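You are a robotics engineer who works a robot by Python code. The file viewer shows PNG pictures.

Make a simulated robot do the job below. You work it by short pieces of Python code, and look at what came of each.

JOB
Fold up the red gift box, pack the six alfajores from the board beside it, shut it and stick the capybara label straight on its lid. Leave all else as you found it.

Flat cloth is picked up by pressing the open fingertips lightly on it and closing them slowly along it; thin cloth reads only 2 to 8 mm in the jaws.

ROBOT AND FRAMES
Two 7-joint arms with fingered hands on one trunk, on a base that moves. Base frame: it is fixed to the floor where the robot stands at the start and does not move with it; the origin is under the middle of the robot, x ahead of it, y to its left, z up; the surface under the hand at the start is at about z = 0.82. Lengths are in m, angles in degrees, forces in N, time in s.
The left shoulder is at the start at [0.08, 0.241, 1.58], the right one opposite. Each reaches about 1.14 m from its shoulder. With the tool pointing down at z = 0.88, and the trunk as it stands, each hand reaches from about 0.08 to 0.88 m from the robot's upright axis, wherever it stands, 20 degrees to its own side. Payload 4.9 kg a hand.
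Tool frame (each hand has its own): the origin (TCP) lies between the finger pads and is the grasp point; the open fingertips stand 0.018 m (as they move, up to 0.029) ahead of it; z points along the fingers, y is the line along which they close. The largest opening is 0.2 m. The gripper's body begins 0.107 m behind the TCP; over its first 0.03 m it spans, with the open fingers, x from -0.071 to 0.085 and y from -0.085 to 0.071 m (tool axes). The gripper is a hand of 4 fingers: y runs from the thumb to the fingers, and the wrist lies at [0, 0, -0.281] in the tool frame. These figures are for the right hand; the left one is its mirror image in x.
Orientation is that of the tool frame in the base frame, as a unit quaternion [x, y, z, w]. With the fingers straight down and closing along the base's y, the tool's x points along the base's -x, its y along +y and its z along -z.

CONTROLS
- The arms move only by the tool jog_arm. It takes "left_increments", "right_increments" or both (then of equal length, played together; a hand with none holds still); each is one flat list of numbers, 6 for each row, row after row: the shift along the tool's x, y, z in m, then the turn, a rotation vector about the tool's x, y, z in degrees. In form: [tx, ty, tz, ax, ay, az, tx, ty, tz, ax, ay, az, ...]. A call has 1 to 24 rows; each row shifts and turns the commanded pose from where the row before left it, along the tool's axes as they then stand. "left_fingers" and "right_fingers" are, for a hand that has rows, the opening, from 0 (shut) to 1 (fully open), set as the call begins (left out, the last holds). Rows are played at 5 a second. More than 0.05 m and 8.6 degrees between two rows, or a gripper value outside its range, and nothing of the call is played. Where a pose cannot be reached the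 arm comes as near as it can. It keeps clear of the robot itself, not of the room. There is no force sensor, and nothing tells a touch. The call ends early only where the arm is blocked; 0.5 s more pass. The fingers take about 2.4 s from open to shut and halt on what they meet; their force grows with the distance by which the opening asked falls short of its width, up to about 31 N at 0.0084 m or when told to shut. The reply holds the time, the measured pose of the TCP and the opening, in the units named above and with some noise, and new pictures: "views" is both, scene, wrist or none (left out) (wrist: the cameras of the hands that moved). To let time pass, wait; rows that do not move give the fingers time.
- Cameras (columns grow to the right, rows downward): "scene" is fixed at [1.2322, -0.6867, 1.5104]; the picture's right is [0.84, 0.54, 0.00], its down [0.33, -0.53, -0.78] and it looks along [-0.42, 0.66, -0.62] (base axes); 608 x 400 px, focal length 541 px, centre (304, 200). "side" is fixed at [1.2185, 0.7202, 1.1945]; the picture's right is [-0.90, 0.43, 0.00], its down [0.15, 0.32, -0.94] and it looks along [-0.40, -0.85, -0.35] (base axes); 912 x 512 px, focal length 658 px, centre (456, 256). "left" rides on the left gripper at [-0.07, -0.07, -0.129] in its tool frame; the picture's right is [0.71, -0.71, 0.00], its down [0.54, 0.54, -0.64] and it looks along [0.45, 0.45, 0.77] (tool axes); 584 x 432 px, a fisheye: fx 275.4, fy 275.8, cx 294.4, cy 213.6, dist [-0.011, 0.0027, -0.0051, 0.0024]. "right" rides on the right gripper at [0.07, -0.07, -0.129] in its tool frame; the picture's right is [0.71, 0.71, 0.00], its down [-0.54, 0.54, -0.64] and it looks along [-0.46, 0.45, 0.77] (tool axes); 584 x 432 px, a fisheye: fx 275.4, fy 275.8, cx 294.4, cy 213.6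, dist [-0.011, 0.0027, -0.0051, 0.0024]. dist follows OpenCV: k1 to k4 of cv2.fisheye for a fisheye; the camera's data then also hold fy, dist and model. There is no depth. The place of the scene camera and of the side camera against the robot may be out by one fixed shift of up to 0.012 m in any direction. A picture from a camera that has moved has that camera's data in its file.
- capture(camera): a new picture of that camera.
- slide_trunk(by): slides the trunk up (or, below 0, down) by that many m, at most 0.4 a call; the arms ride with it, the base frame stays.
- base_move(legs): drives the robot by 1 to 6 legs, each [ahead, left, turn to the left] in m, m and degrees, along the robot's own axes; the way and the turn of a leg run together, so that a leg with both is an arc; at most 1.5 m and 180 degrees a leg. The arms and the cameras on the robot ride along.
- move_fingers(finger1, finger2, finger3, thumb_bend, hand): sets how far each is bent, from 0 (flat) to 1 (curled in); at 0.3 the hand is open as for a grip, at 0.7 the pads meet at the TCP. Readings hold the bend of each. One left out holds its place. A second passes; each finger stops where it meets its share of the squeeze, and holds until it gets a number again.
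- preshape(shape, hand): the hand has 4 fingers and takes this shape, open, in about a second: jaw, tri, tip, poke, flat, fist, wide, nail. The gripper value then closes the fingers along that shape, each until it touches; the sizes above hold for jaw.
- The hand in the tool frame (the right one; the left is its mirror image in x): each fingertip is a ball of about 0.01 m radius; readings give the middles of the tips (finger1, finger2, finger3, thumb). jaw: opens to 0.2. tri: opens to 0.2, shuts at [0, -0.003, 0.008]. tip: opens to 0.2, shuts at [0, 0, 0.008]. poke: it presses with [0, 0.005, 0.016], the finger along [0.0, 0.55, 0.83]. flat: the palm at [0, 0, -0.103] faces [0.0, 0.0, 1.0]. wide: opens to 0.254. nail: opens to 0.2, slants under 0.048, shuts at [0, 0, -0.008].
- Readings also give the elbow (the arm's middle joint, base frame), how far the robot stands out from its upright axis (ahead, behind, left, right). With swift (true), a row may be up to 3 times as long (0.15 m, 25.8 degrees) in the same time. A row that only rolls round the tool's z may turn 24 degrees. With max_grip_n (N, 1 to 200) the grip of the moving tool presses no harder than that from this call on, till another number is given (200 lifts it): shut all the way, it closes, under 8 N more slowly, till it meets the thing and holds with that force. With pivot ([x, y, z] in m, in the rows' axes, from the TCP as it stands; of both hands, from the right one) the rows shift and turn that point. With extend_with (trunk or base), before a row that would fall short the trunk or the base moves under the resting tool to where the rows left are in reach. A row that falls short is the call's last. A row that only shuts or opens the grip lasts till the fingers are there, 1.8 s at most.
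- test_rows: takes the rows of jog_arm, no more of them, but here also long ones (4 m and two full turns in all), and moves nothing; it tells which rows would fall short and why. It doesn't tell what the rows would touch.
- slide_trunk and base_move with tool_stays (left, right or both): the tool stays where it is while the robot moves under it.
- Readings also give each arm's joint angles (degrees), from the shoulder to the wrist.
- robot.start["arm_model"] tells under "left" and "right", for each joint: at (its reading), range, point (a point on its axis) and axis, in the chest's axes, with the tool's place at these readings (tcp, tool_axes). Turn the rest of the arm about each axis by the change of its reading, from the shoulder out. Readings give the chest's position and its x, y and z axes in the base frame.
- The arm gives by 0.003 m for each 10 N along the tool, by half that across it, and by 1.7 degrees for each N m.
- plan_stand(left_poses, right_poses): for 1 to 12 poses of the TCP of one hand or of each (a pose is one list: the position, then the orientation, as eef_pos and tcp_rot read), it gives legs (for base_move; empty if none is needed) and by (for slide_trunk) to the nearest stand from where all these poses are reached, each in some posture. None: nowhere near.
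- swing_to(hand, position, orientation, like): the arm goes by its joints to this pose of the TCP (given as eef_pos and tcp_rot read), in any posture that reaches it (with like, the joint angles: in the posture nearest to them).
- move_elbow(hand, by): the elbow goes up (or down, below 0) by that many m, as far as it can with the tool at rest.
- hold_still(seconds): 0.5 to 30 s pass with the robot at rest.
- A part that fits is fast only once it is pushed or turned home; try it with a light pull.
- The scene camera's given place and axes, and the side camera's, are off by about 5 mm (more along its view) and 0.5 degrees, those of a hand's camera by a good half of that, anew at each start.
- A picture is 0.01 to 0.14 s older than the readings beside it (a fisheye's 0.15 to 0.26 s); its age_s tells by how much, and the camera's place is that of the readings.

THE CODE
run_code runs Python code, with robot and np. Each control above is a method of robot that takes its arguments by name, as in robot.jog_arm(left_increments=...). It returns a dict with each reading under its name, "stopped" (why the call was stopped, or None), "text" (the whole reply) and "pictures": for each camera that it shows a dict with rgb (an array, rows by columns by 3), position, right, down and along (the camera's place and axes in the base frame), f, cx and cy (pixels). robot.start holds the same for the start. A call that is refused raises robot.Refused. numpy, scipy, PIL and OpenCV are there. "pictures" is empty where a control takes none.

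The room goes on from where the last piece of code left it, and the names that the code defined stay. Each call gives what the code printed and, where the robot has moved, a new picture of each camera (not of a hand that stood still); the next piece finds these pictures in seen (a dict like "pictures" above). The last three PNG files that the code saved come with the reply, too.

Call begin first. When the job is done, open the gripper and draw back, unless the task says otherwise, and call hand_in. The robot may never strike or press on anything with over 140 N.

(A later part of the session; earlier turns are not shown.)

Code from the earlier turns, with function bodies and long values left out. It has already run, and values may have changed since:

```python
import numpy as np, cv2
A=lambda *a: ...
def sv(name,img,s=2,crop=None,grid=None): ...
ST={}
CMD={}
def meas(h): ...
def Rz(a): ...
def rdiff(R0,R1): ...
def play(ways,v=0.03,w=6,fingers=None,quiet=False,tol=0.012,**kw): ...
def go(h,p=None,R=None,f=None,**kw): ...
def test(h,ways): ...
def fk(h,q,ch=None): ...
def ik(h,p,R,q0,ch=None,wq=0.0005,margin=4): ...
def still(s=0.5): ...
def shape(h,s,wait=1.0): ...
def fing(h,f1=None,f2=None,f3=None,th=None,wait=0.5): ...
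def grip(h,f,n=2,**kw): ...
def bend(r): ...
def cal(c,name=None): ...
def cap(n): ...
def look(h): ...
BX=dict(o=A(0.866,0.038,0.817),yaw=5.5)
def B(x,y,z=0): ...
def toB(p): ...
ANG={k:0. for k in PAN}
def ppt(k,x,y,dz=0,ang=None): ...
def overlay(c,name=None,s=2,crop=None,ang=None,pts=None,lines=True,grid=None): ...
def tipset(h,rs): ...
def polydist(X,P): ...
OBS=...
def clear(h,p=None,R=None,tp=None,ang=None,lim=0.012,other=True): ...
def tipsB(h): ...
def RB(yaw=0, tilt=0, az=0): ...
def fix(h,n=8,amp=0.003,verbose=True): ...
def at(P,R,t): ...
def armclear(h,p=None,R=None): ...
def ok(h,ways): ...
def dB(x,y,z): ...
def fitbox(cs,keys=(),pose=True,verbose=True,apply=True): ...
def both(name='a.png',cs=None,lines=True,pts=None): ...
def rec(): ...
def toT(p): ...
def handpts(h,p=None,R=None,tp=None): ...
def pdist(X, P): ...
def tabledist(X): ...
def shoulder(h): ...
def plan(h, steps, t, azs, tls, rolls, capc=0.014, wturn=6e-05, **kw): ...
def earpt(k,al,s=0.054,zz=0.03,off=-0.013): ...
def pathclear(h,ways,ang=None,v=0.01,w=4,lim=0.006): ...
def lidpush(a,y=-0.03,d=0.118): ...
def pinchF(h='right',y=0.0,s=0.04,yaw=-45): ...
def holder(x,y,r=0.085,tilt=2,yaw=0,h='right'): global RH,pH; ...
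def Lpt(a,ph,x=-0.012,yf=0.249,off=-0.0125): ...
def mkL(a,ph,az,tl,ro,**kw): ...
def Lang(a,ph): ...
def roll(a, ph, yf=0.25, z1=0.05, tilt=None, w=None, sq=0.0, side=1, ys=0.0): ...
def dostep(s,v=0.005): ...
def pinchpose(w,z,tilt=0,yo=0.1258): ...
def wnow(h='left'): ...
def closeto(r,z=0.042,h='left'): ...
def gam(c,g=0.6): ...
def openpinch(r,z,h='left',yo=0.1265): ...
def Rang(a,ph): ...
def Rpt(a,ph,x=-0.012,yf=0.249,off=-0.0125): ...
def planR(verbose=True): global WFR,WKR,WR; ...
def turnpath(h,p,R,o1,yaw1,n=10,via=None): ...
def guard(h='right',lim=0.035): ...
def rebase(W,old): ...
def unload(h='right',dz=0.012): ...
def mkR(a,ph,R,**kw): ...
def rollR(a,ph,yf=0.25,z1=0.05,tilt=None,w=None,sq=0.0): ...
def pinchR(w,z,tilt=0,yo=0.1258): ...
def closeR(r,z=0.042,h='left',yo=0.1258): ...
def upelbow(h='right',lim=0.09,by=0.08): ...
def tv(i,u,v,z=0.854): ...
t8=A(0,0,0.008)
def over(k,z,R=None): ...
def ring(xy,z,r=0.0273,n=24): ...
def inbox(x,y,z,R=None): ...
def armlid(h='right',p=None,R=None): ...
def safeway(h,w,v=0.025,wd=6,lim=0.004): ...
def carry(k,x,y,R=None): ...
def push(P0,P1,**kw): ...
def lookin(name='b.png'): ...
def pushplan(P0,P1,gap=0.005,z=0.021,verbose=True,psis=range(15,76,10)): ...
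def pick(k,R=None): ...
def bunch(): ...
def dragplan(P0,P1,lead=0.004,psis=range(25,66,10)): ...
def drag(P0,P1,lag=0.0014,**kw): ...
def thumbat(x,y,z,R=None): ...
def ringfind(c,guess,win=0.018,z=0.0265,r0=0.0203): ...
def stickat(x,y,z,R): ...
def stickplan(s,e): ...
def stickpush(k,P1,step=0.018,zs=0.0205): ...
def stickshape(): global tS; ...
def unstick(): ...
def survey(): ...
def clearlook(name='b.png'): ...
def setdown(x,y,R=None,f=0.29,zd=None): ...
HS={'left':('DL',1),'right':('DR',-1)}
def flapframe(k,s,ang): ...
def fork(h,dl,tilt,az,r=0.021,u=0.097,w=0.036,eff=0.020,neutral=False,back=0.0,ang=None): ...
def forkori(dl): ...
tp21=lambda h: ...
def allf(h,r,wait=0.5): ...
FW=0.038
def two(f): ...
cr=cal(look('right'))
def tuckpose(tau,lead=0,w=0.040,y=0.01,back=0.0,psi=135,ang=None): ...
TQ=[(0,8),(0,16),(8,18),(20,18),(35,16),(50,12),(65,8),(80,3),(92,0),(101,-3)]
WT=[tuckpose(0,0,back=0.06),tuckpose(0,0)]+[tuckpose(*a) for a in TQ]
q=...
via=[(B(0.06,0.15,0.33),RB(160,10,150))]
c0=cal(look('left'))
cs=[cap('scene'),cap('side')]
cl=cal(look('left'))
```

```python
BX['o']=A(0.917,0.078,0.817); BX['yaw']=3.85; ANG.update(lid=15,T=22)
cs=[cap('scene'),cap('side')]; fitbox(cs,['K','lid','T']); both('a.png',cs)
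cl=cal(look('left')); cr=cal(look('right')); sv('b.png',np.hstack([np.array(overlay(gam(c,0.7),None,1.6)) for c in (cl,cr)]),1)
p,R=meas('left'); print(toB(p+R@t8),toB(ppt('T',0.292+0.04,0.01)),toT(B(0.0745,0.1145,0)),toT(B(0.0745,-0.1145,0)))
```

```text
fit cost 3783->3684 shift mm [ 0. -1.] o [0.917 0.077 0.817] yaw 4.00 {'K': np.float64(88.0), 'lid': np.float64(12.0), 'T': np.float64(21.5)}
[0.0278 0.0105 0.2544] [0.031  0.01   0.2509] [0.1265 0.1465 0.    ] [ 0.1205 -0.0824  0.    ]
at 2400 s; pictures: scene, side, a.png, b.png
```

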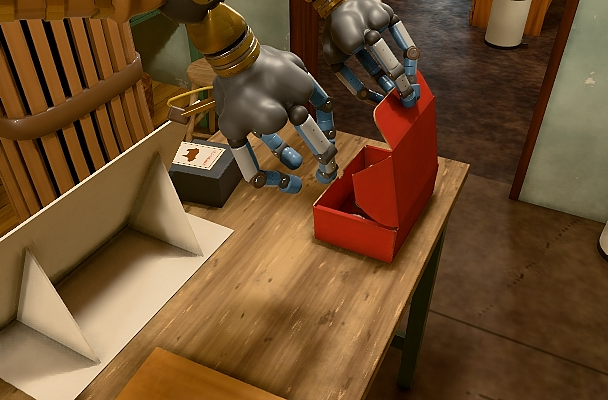

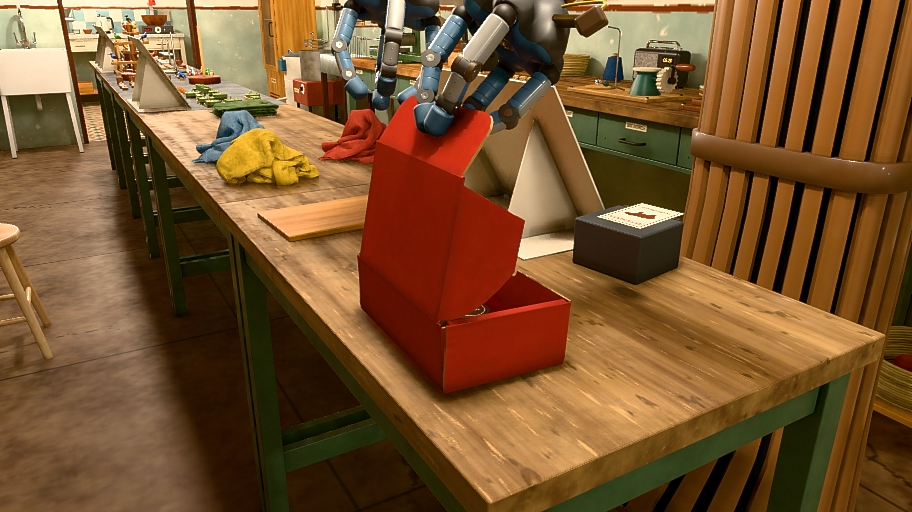

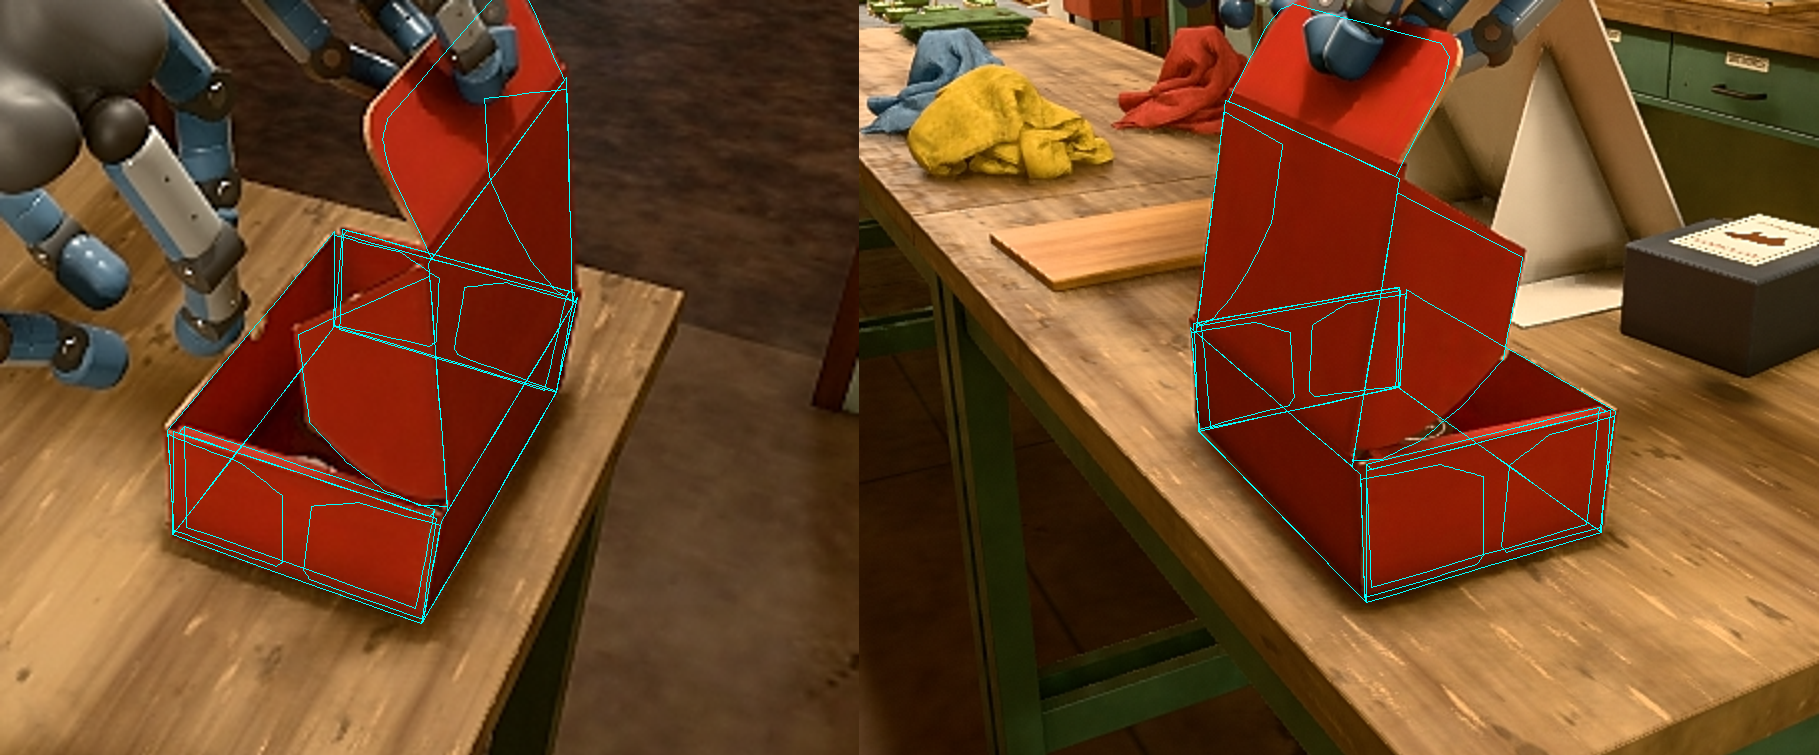

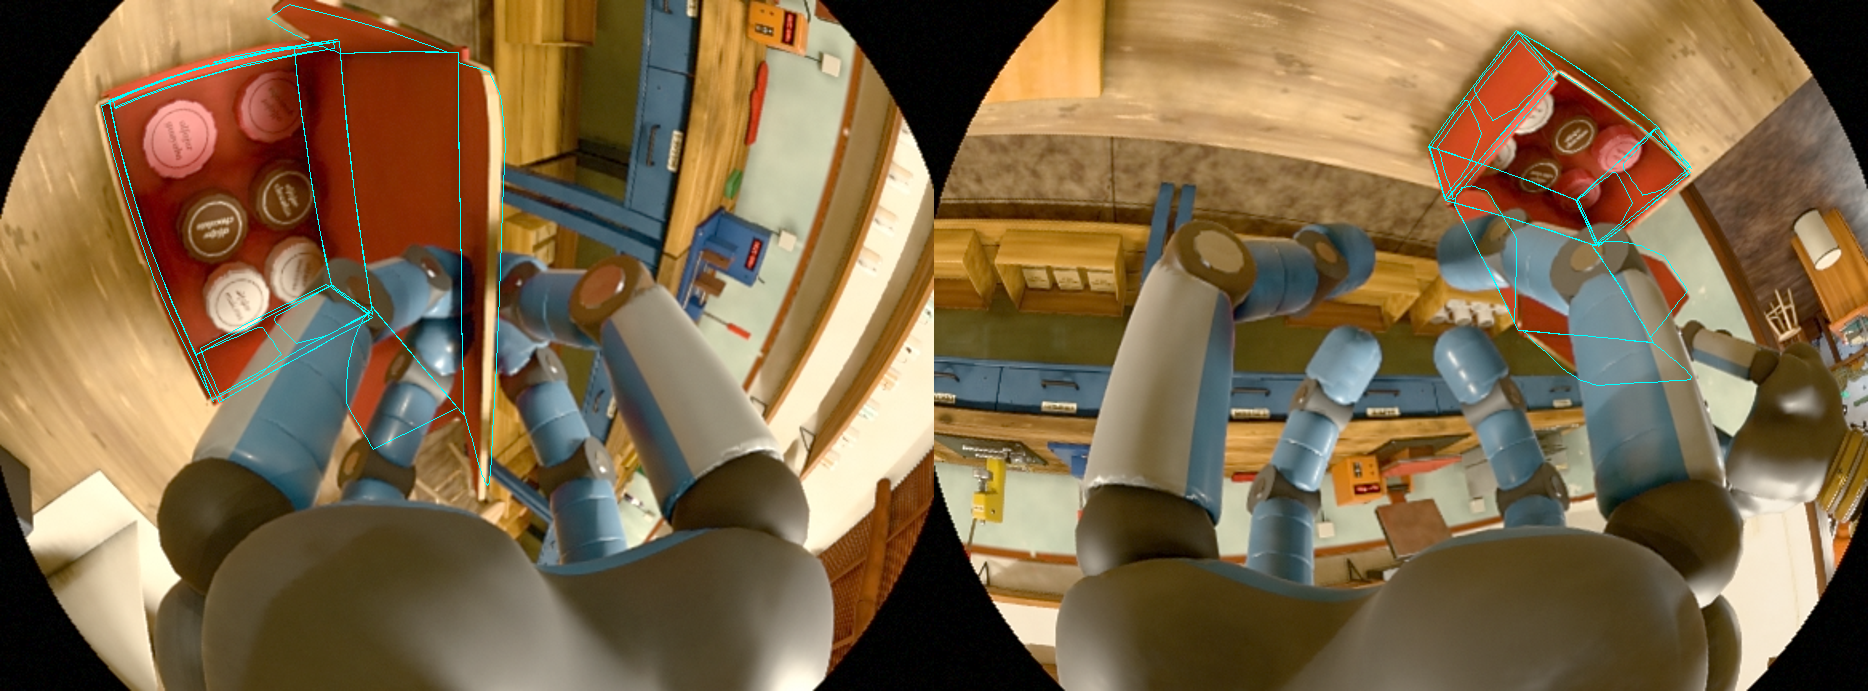

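```python
ANG.update(K=87,lid=14,T=29)
fing('right',f1=bend(0.012),f2=0.05,f3=bend(0.012),th=bend(0.012),wait=2.0); tp=A(ST['right_fingertips']); tH=A(0,tp[1][1],tp[1][2]); print(tH)
def hook(x,y,z,az=76,tl=17):
    R=RB(az-90,tl,az); return at(B(x,y,z),R,tH),R
keepB=dict(BX); keepA=dict(ANG)
w=[hook(-0.075,-0.13,0.13),hook(-0.052,-0.062,0.11),hook(-0.052,-0.062,0.052),hook(-0.063,-0.062,0.052)]
for p,R in w: print(clear('right',p,R,lim=0.015),armclear('right',p,R))
print(pathclear('right',w[:3],lim=0.01))
# the end state: tray drawn back, left hand swung down
BX['o']=A(0.862,0.073,0.817); ANG.update(K=86,lid=-2)
ph,Rh=hook(-0.063,-0.062,0.052); oth=handpts('right',ph,Rh); print(armclear('right',ph,Rh),clear('right',ph,Rh,lim=0.015,other=False))
for tau in (50,65,80,100): print(tau,clear('left',*tuckpose(tau,4),ang={'T':tau},other=oth))
BX.update(keepB); ANG.update(keepA)
```

```text
[ 0.      0.1401 -0.0102]
{} {'q': [43.0, 69.0, -121.0, 108.0, 59.0, -87.0, 3.0], 'e': np.float64(0.0), 'card': 0.169, 'elbow': [0.76, -0.49, 1.41]}
{'hand': 19.0} {'q': [33.0, 66.0, -117.0, 100.0, 60.0, -87.0, 4.0], 'e': np.float64(0.0), 'card': 0.177, 'elbow': [0.79, -0.42, 1.39]}
{'F': (10.4, 22), 'hand': -1.5} {'q': [32.0, 61.0, -119.0, 93.0, 57.0, -84.0, 1.0], 'e': np.float64(0.0), 'card': 0.144, 'elbow': [0.77, -0.4, 1.35]}
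{'F': (-0.6, 22), 'hand': -0.7} {'q': [33.0, 60.0, -120.0, 94.0, 56.0, -84.0, 2.0], 'e': np.float64(0.0), 'card': 0.136, 'elbow': [0.77, -0.41, 1.35]}
{'hand': (-1.5, 27, 28)}
{'q': [36.0, 58.0, -123.0, 101.0, 52.0, -87.0, 8.0], 'e': np.float64(0.0), 'card': 0.092, 'elbow': [0.75, -0.42, 1.34]} {'F': (-0.6, 22), 'card': (20.3, 64)}
50 {'T': (-4.7, 38), 'hand': 11.2}
65 {'T': (-4.7, 38), 'hand': 16.0}
80 {'T': (-4.7, 38), 'hand': 31.6}
100 {'T': (-4.7, 38), 'hand': 29.1}
at 2403 s; pictures: scene, right, side
```

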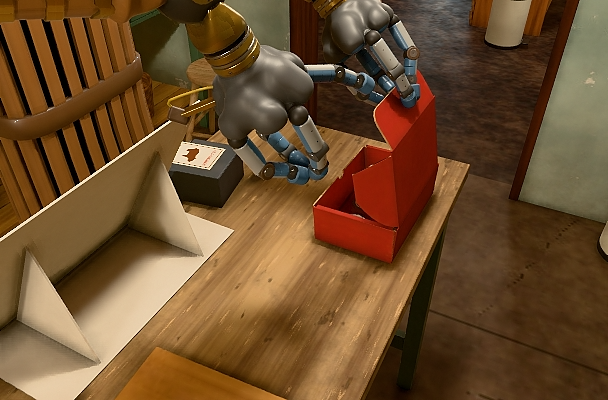

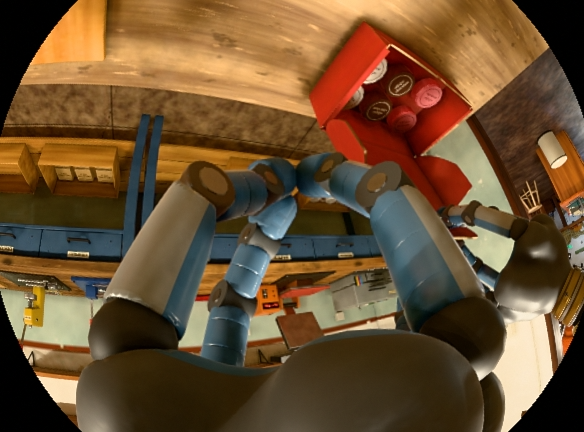

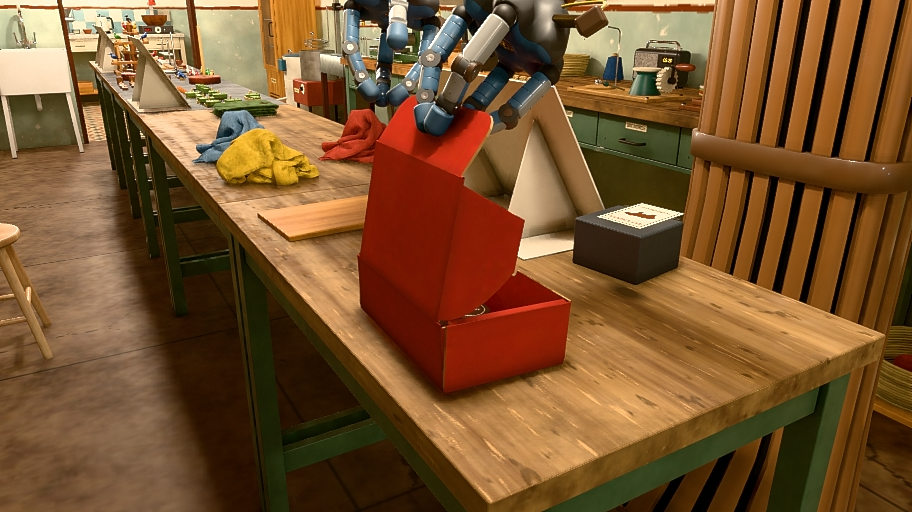

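```python
safeway('right',[(CMD['right'][0]+dB(-0.02,-0.05,0),CMD['right'][1])])
fing('right',f2=bend(0.012),f3=0.05,wait=2.0); tp=A(ST['right_fingertips']); tH=A(tp[2][0],0,tp[2][2]); print(tH)
def hook(x,y,z,az=80,tl=5):
    R=RB(az,tl,az); return at(B(x,y,z),R,tH),R
w=[hook(-0.075,-0.14,0.14),hook(-0.052,-0.074,0.11),hook(-0.052,-0.074,0.056),hook(-0.063,-0.074,0.056)]
for p,R in w: print(clear('right',p,R,lim=0.015),armclear('right',p,R))
print(pathclear('right',w[:3],lim=0.01))
BX['o']=A(0.862,0.073,0.817); ANG.update(K=86,lid=-2)
ph,Rh=hook(-0.063,-0.074,0.056); oth=handpts('right',ph,Rh); print(armclear('right',ph,Rh),clear('right',ph,Rh,lim=0.015,other=False))
for tau in (50,65,80,100): print(tau,clear('left',*tuckpose(tau,4),ang={'T':tau},other=oth))
BX.update(keepB); ANG.update(keepA)
```

```text
[-0.1389  0.     -0.0099]
{} {'q': [41.0, 83.0, -135.0, 110.0, 63.0, -57.0, -87.0], 'e': np.float64(0.0), 'card': 0.158, 'elbow': [0.79, -0.5, 1.51]}
{} {'q': [34.0, 77.0, -131.0, 102.0, 64.0, -60.0, -87.0], 'e': np.float64(0.0), 'card': 0.159, 'elbow': [0.81, -0.44, 1.46]}
{'F': (10.4, 35), 'FR': (14.9, 35), 'R': (12.6, 33), 'Rr': (7.6, 34), 'Ri': (7.6, 34)} {'q': [32.0, 72.0, -133.0, 95.0, 63.0, -56.0, -88.0], 'e': np.float64(0.0), 'card': 0.136, 'elbow': [0.8, -0.42, 1.43]}
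{'F': (-0.5, 35), 'FR': (14.3, 35), 'R': (12.6, 33), 'Rr': (7.6, 34), 'Ri': (7.6, 34)} {'q': [32.0, 73.0, -134.0, 97.0, 62.0, -56.0, -86.0], 'e': np.float64(0.0), 'card': 0.126, 'elbow': [0.8, -0.42, 1.43]}
{'Rr': (7.6, 39, 40), 'Ri': (7.6, 39, 40)}
{'q': [32.0, 73.0, -139.0, 104.0, 56.0, -56.0, -77.0], 'e': np.float64(0.0), 'card': 0.075, 'elbow': [0.8, -0.43, 1.43]} {'F': (-0.5, 35), 'FR': (14.3, 35), 'R': (12.6, 33), 'Rr': (7.6, 34), 'Ri': (7.6, 34)}
50 {'T': (-4.7, 38)}
65 {'T': (-4.7, 38)}
80 {'T': (-4.7, 38)}
100 {'T': (-4.7, 38)}
at 2409 s; pictures: scene, right, side
```

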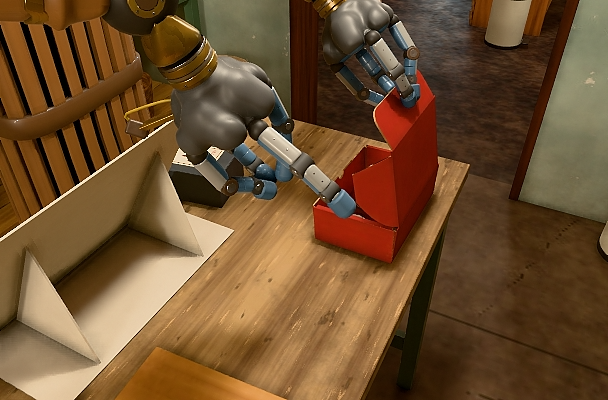

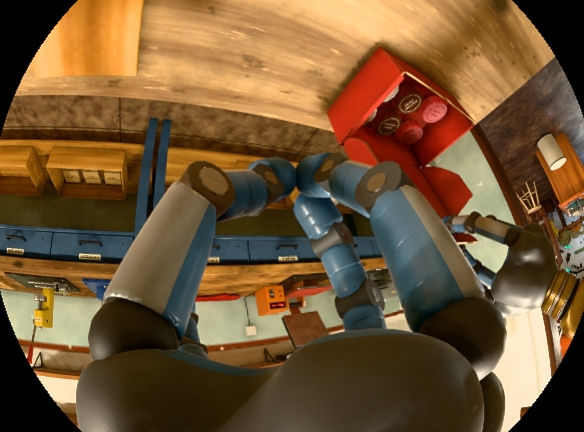

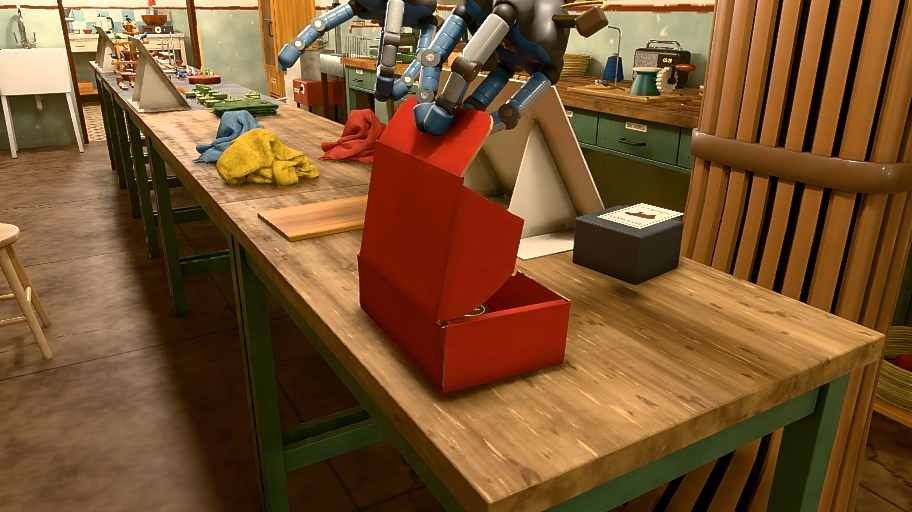

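```python
safeway('right',w[:2],v=0.02,wd=5); upelbow(lim=0.12); go('right',*w[2],v=0.008,quiet=True); go('right',*w[3],v=0.003,quiet=True); print(guard())
BX['o']=keepB['o']+Rz(BX['yaw'])@A(-0.05,0,0); ANG.update(K=86,lid=0)
tl_now=45
pl,Rl=tuckpose(45,4); print((pl-CMD['left'][0])*1000,rdiff(Rl,CMD['left'][1]))
play({'right':[hook(-0.0635,-0.074,0.056)],'left':[(pl,Rl)]},v=0.003,w=2); still(0.5); print(guard())
ANG['T']=45; cs=[cap('scene'),cap('side')]; fitbox(cs,['lid','T'],apply=False); both('a.png',cs)
```

```text
0.121
[-13.7021  -2.9974  -4.3553] 0.14999999999999875
right t 2422.4 p [ 0.7963 -0.1426  0.8744] err mm [ 1.9  0.6 -0.8] rot 0.6 gap 0.0032 q [35.8, 70.1, -135.4, 104.2, 53.8, -60.4, -79.4]
left t 2422.4 p [0.9223 0.0902 1.0735] err mm [-1.8  2.7  2.2] rot 0.5 gap 0.0039 q [38.5, 67.4, -123.8, 121.6, 6.9, -82.4, -33.6]
0.076
fit cost 6687->2644 shift mm [11.  6.] o [0.8781 0.0795 0.817 ] yaw 0.70 {'lid': np.float64(6.0), 'T': np.float64(36.5)}
at 2423 s; pictures: scene, right, left, side, a.png
```

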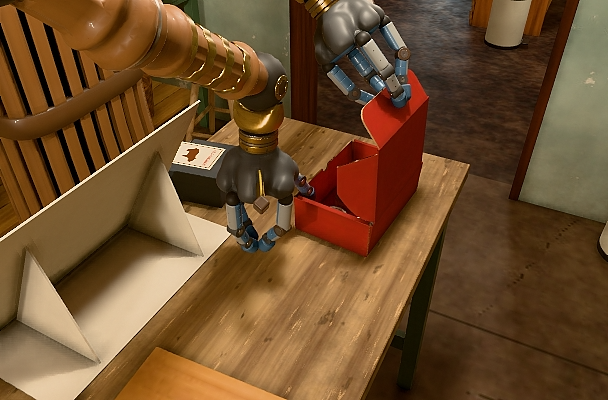

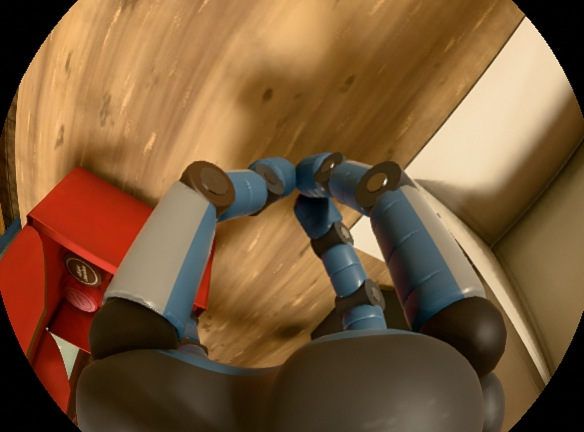

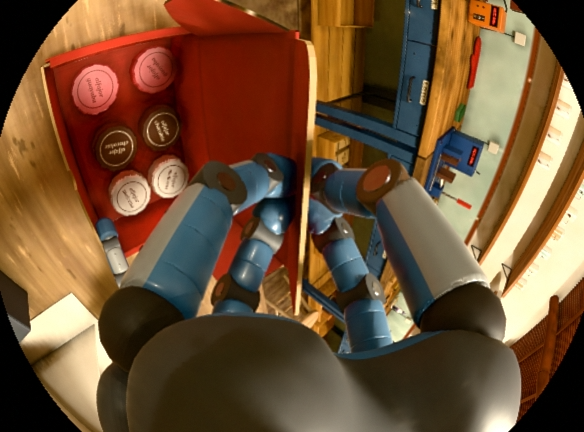

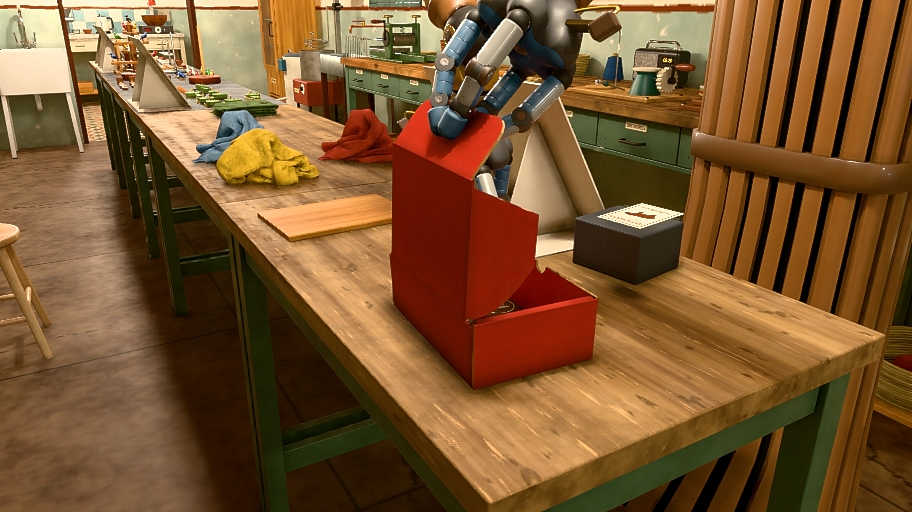

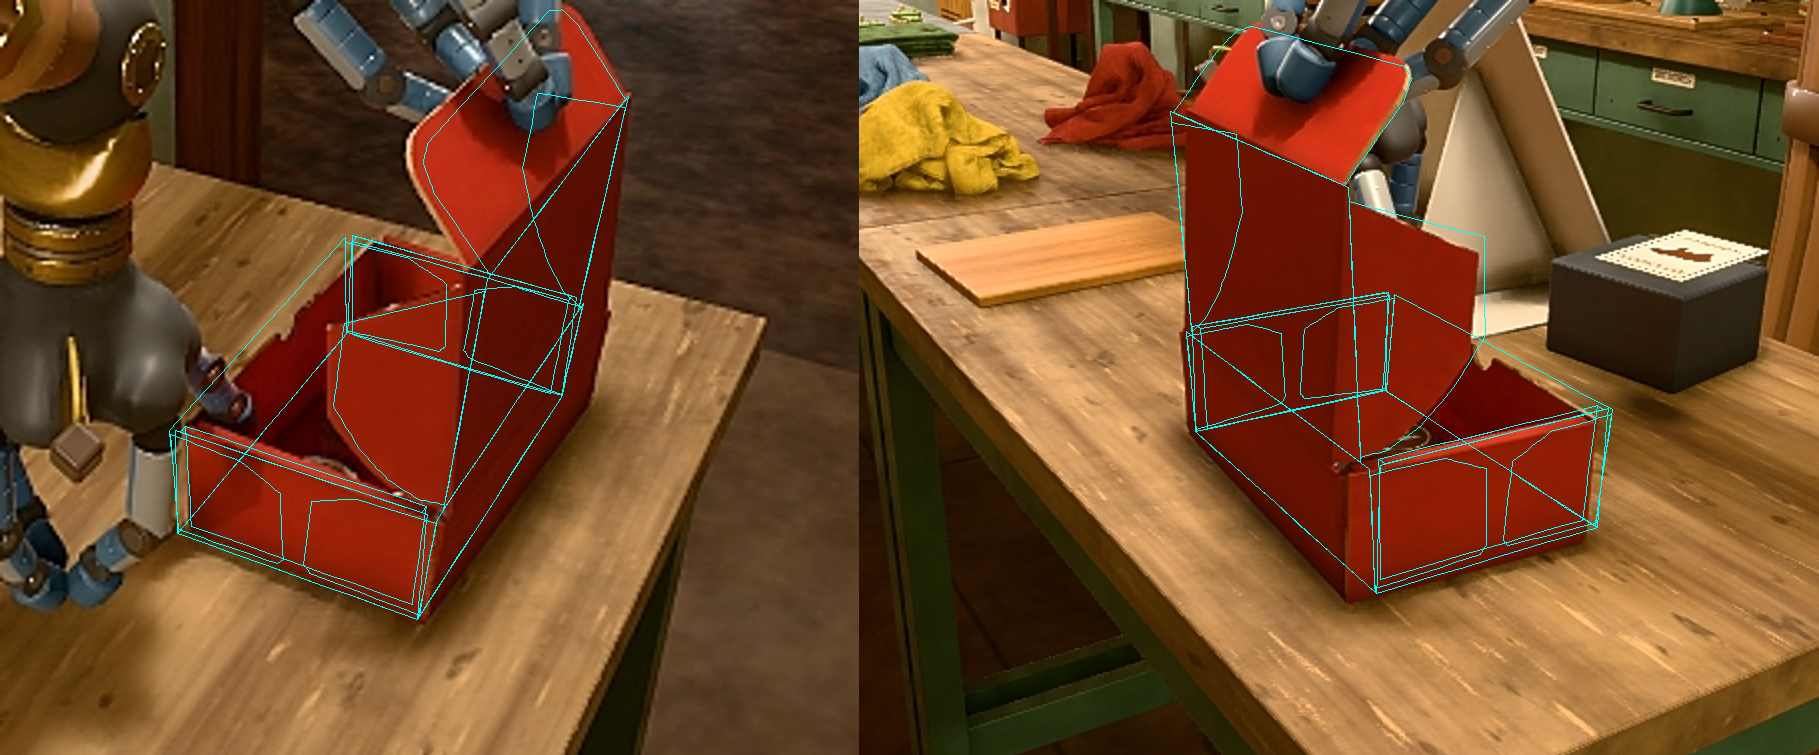

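```python
fitbox(cs,['lid','T']); p,R=meas('left'); print(toB(p+R@t8),toB(ppt('T',0.292+0.04,0.01)),tipsB('right')[2])
BX['yaw']=2.0; BXt=dict(BX); ANG['lid']=4
def tp2(tau,lead=4,dz=-0.0015):
    p,R=tuckpose(tau,lead,y=0.009); return p+A(0,0,dz),R
print((tp2(42)[0]-CMD['left'][0])*1000)
W2=[tp2(t) for t in (44,56,70)]; ok('left',W2); play({'left':W2},v=0.003,w=2); still(0.5); print(ST['left_finger_gap'])
ANG['T']=70; cs=[cap('scene'),cap('side')]; fitbox(cs,['lid','T'],apply=False); both('a.png',cs); cl=cal(look('left')); overlay(gam(cl,0.7),'b.png',2)
```

```text
fit cost 6687->2644 shift mm [11.  6.] o [0.8781 0.0795 0.817 ] yaw 0.70 {'lid': np.float64(6.0), 'T': np.float64(36.5)}
[0.0499 0.0105 0.2508] [0.0496 0.01   0.25  ] [-67.4366 -80.8257  56.2059]
[ 0.7601  2.6304 -1.709 ]
left t 2426.4 p [0.9128 0.0907 1.0545] err mm [0.7 1.  4.3] rot 0.0 gap 0.0039 q [37.1, 59.2, -140.3, 112.3, -35.0, -91.0, -19.0]
0.0039
fit cost 3415->2651 shift mm [-1.  2.] o [0.8771 0.0815 0.817 ] yaw 0.20 {'lid': np.float64(4.0), 'T': np.float64(70.5)}
at 2427 s; pictures: scene, left, side, a.png, b.png
```

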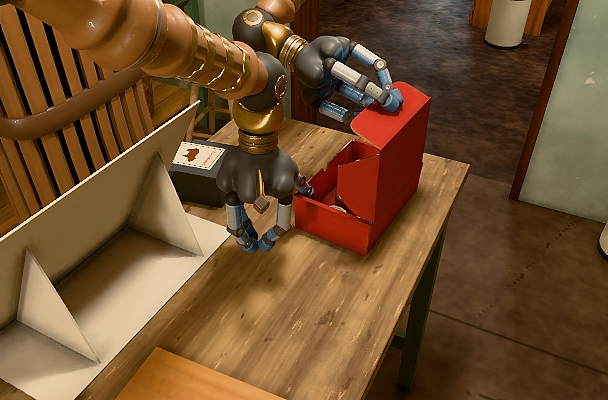

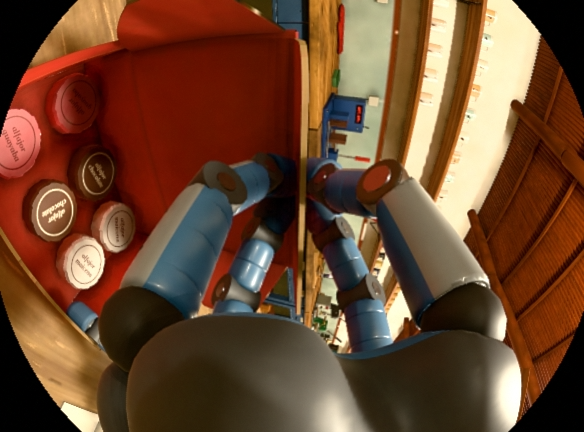

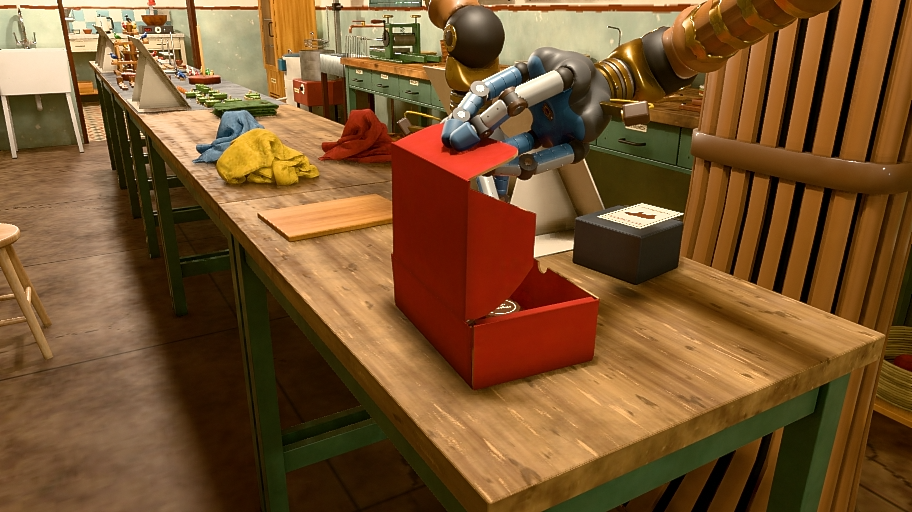

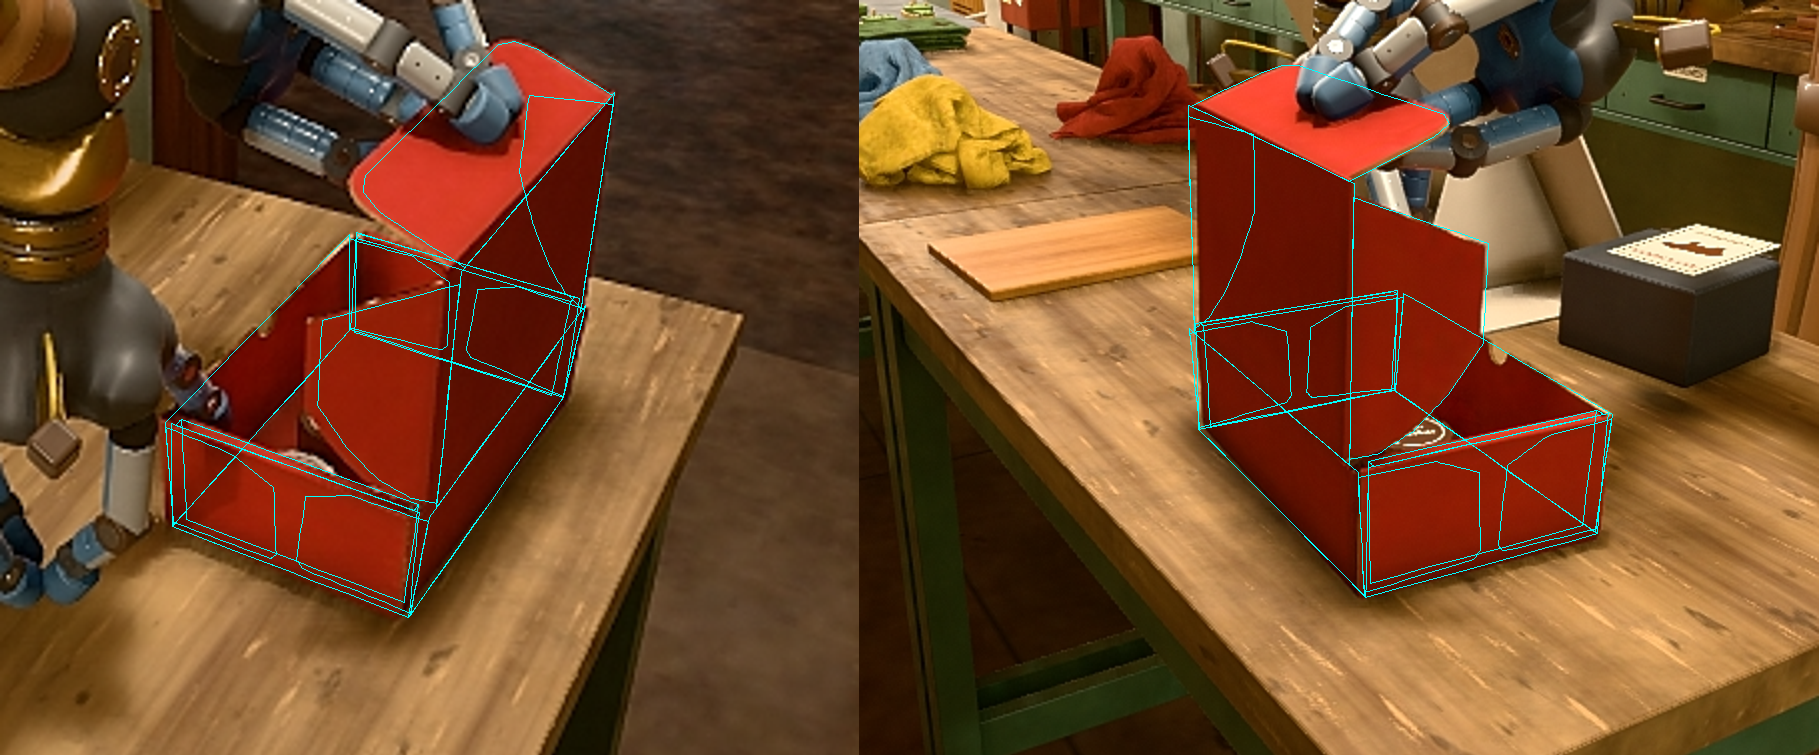

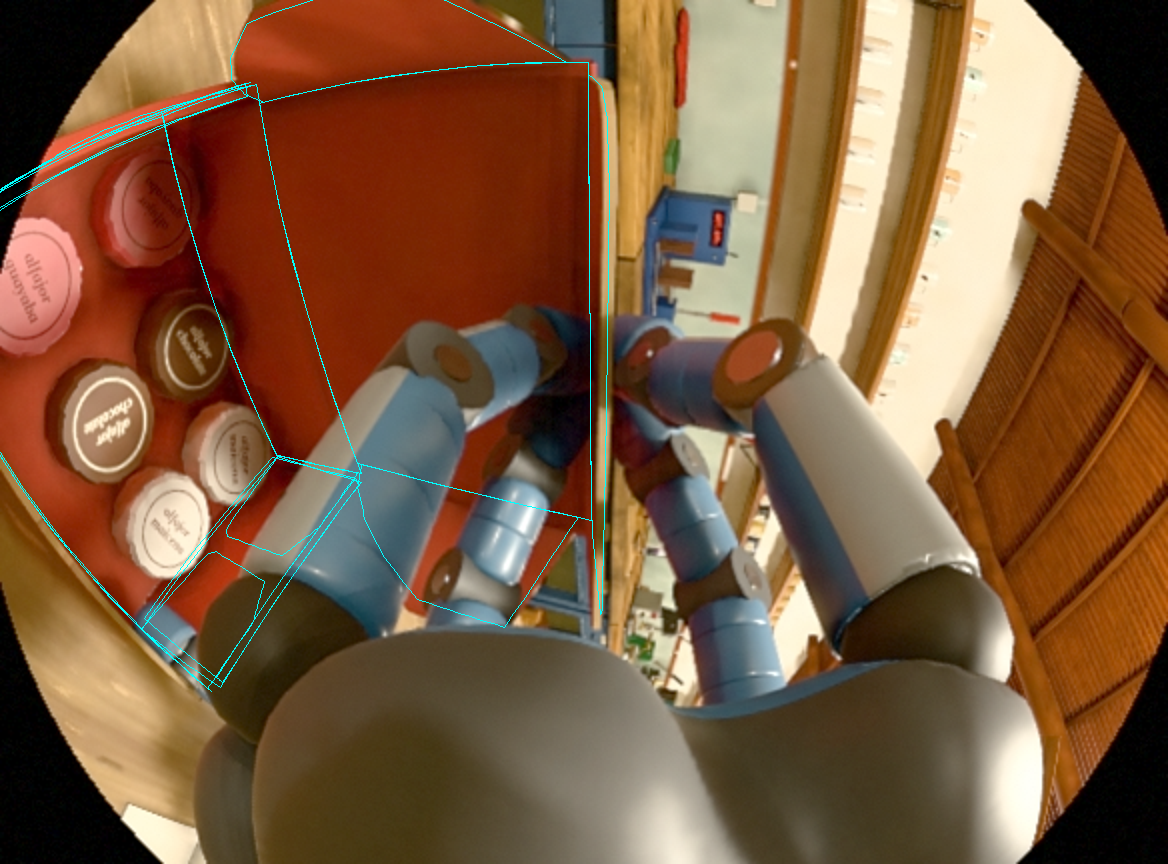

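```python
W3=[tp2(t,3,dz=0.001) for t in (82,90,97)]; print(clear('left',*W3[-1],ang={'T':97},lim=0.02))
ok('left',W3); play({'left':W3},v=0.003,w=2); still(0.5)
ANG['T']=97; cs=[cap('scene'),cap('side')]; fitbox(cs,['lid','T'],apply=False); both('a.png',cs)
play({'left':[tp2(t,0,dz=0.003) for t in (88,76)]},v=0.003,w=2.5,quiet=True)
grip('left',0.24,n=3); still(0.7)
p,R=CMD['left']; go('left',p-R[:,2]*0.075,R,v=0.008,quiet=True); still(0.5)
ANG['T']=75; ANG['lid']=2; cs=[cap('scene'),cap('side')]; fitbox(cs,['K','lid','T','DL']); both('b.png',cs)
```

```text
{'T': (-4.9, 12)}
left t 2430.8 p [0.9094 0.0914 1.033 ] err mm [-0.4  1.8  2.4] rot 0.4 gap 0.0039 q [39.5, 44.2, -142.0, 88.6, -68.2, -94.5, -10.5]
fit cost 3225->2525 shift mm [-0.5  2. ] o [0.8776 0.0815 0.817 ] yaw 0.20 {'lid': np.float64(4.5), 'T': np.float64(94.0)}
fit cost 8082->3183 shift mm [-11.    4.5] o [0.8671 0.084  0.817 ] yaw -4.15 {'K': np.float64(87.0), 'lid': np.float64(0.5), 'T': np.float64(63.0), 'DL': np.float64(61.5)}
at 2441 s; pictures: scene, left, side, a.png, b.png
```

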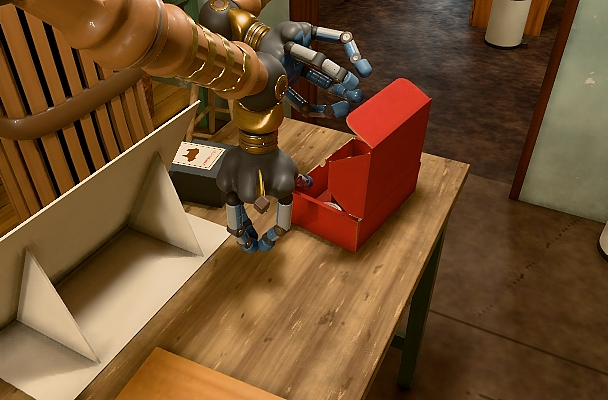

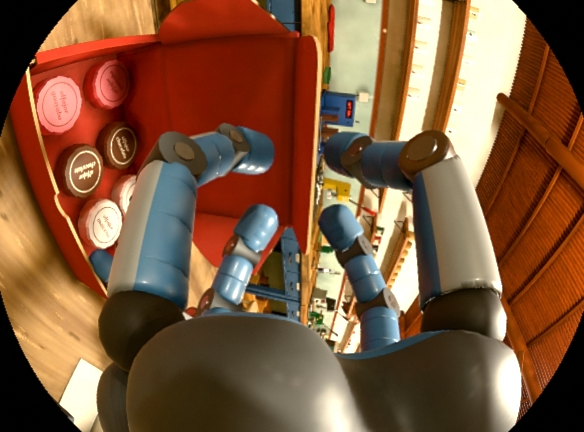

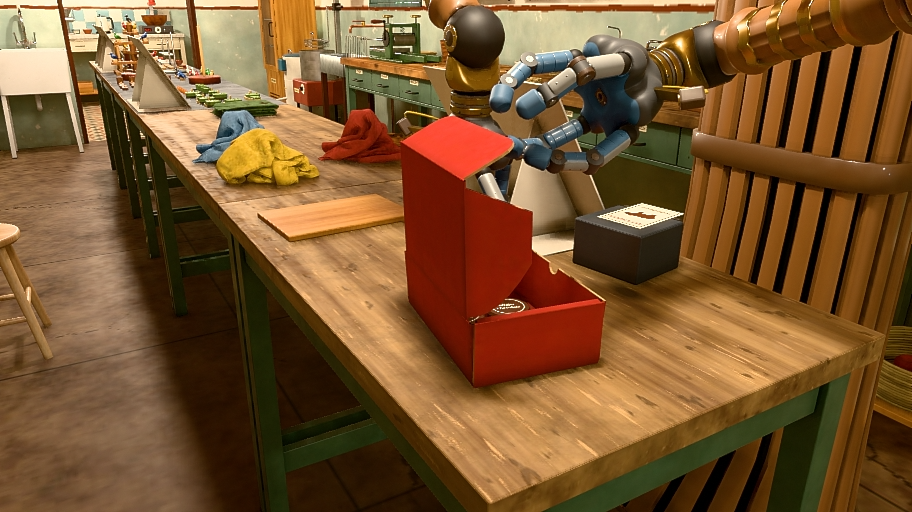

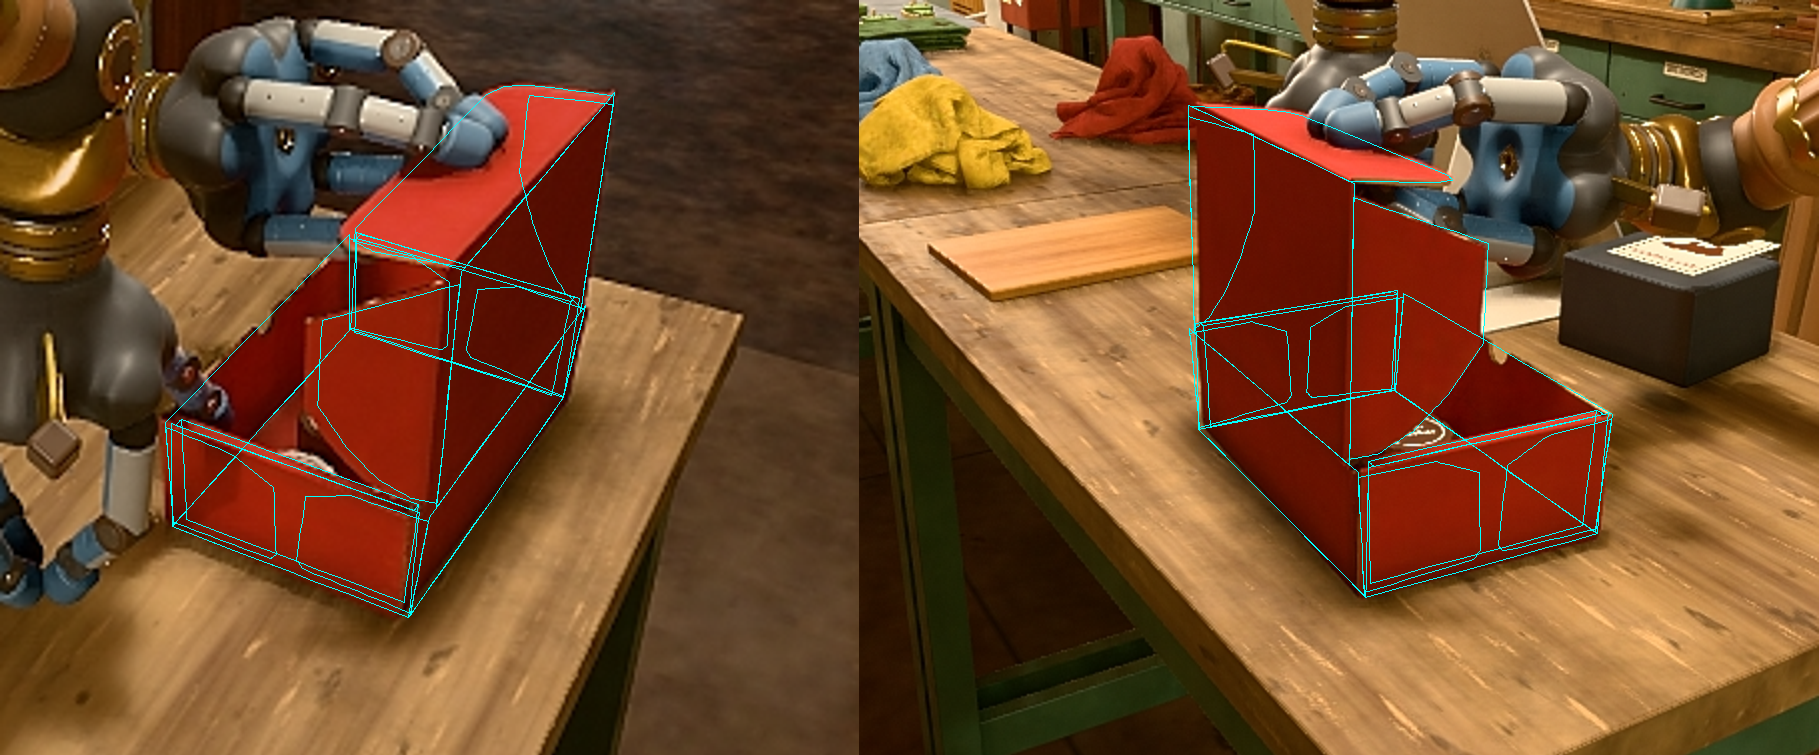

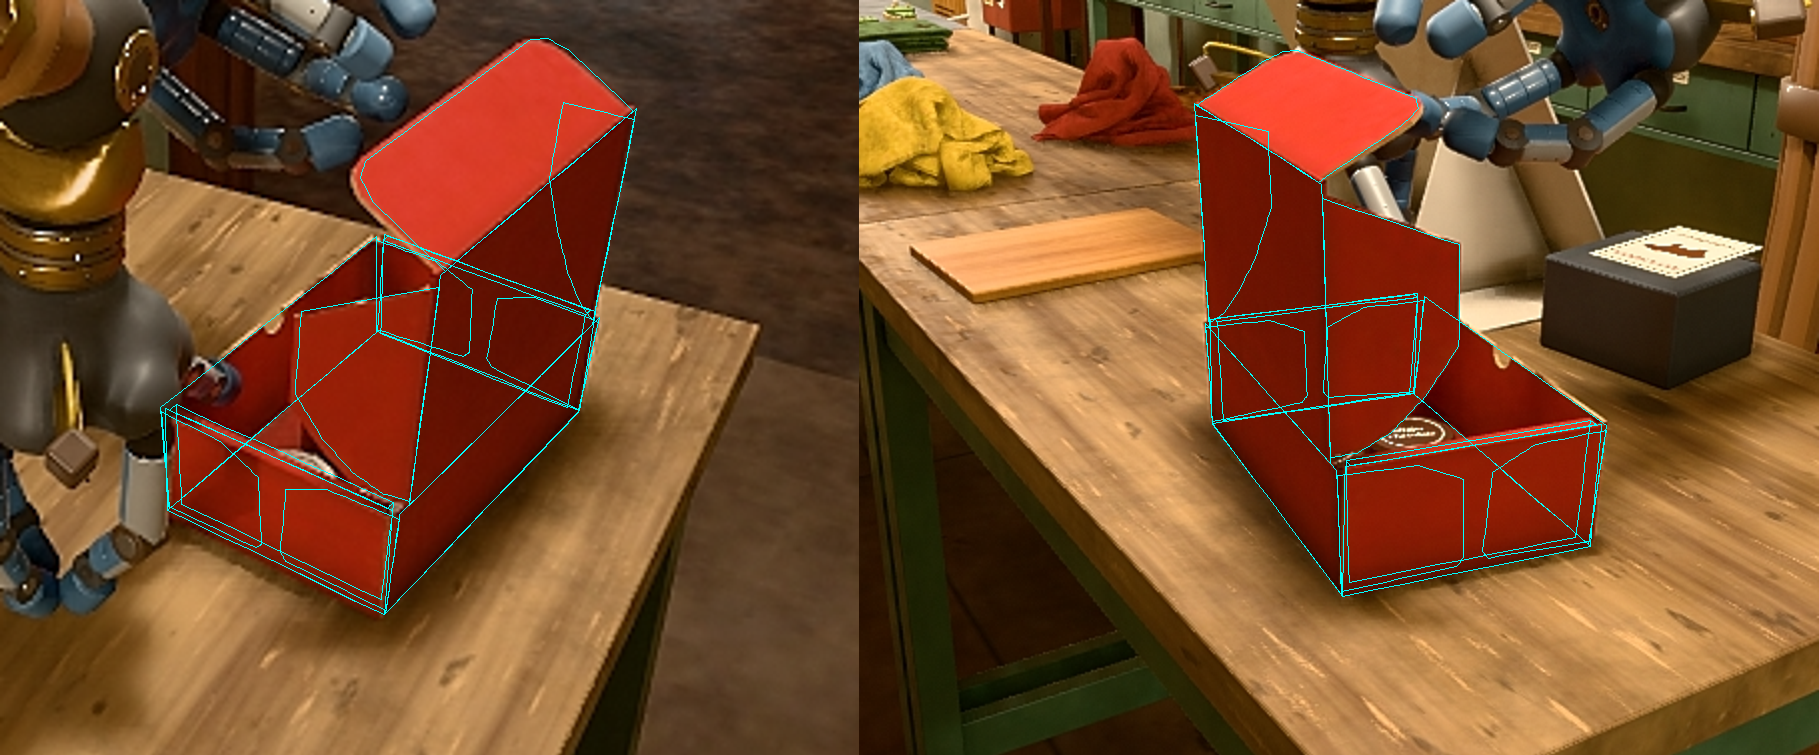

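```python
print(tipsB('right').round(1).tolist(),clear('right',lim=0.02))
p,R=CMD['right']
play({'right':[(p+dB(0.008,0.004,0.002),R),(p+dB(0.008,0.0,0.05),R),(p+dB(0.0,-0.06,0.11),R)]},v=0.007,quiet=True); print(guard())
safeway('right',[(p+dB(0.03,-0.12,0.16),R)])
p,R=CMD['left']; safeway('left',[(p+dB(-0.02,0.03,0.03),R),(B(0.0,0.24,0.26),RB(200,55,120))],v=0.02,wd=5)
for h in HS: shape(h,'poke',wait=0)
still(1.5); cs=[cap('scene'),cap('side')]; fitbox(cs,['K','lid','T','DL']); both('a.png',cs); print(ST['left_fingertips'],ST['right_fingertips'],ST['left_joint angles'])
```

```text
[[-53.2, -244.8, 51.0], [-66.3, -231.7, 50.0], [-68.0, -72.2, 70.2], [-40.5, -231.9, 49.8]] {'F': (18.6, 35), 'FR': (17.7, 35), 'R': (15.4, 35), 'Rr': (9.9, 35), 'Ri': (9.9, 35)}
0.142
left hand would fall short: row 1, 2 (row 1: joint 3 at its end (1 is at the shoulder); short by 0.029 m and 0.0 degrees; another posture of the arm reaches the last pose; with extend_with the robot looks for a place from which the rows are in reach)
left fingertips at the last pose, as now bent (base frame): [[0.855, 0.307, 1.068], [0.89, 0.298, 1.1], [0.918, 0.33, 1.078], [0.884, 0.338, 1.045]]
Traceback (most recent call last):
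  File "code206", line 5, in <module>
    p,R=CMD['left']; safeway('left',[(p+dB(-0.02,0.03,0.03),R),(B(0.0,0.24,0.26),RB(200,55,120))],v=0.02,wd=5)
                     ~~~~~~~^^^^^^^^^^^^^^^^^^^^^^^^^^^^^^^^^^^^^^^^^^^^^^^^^^^^^^^^^^^^^^^^^^^^^^^^^^^^^^^^^^
  File "code169", line 12, in safeway
    ok(h,w)
    ~~^^^^^
  File "code24", line 11, in ok
    if not good: print(r['text']); raise Halt()
                                   ^^^^^^^^^^^^
Halt
at 2447 s; pictures: scene, right, side
```

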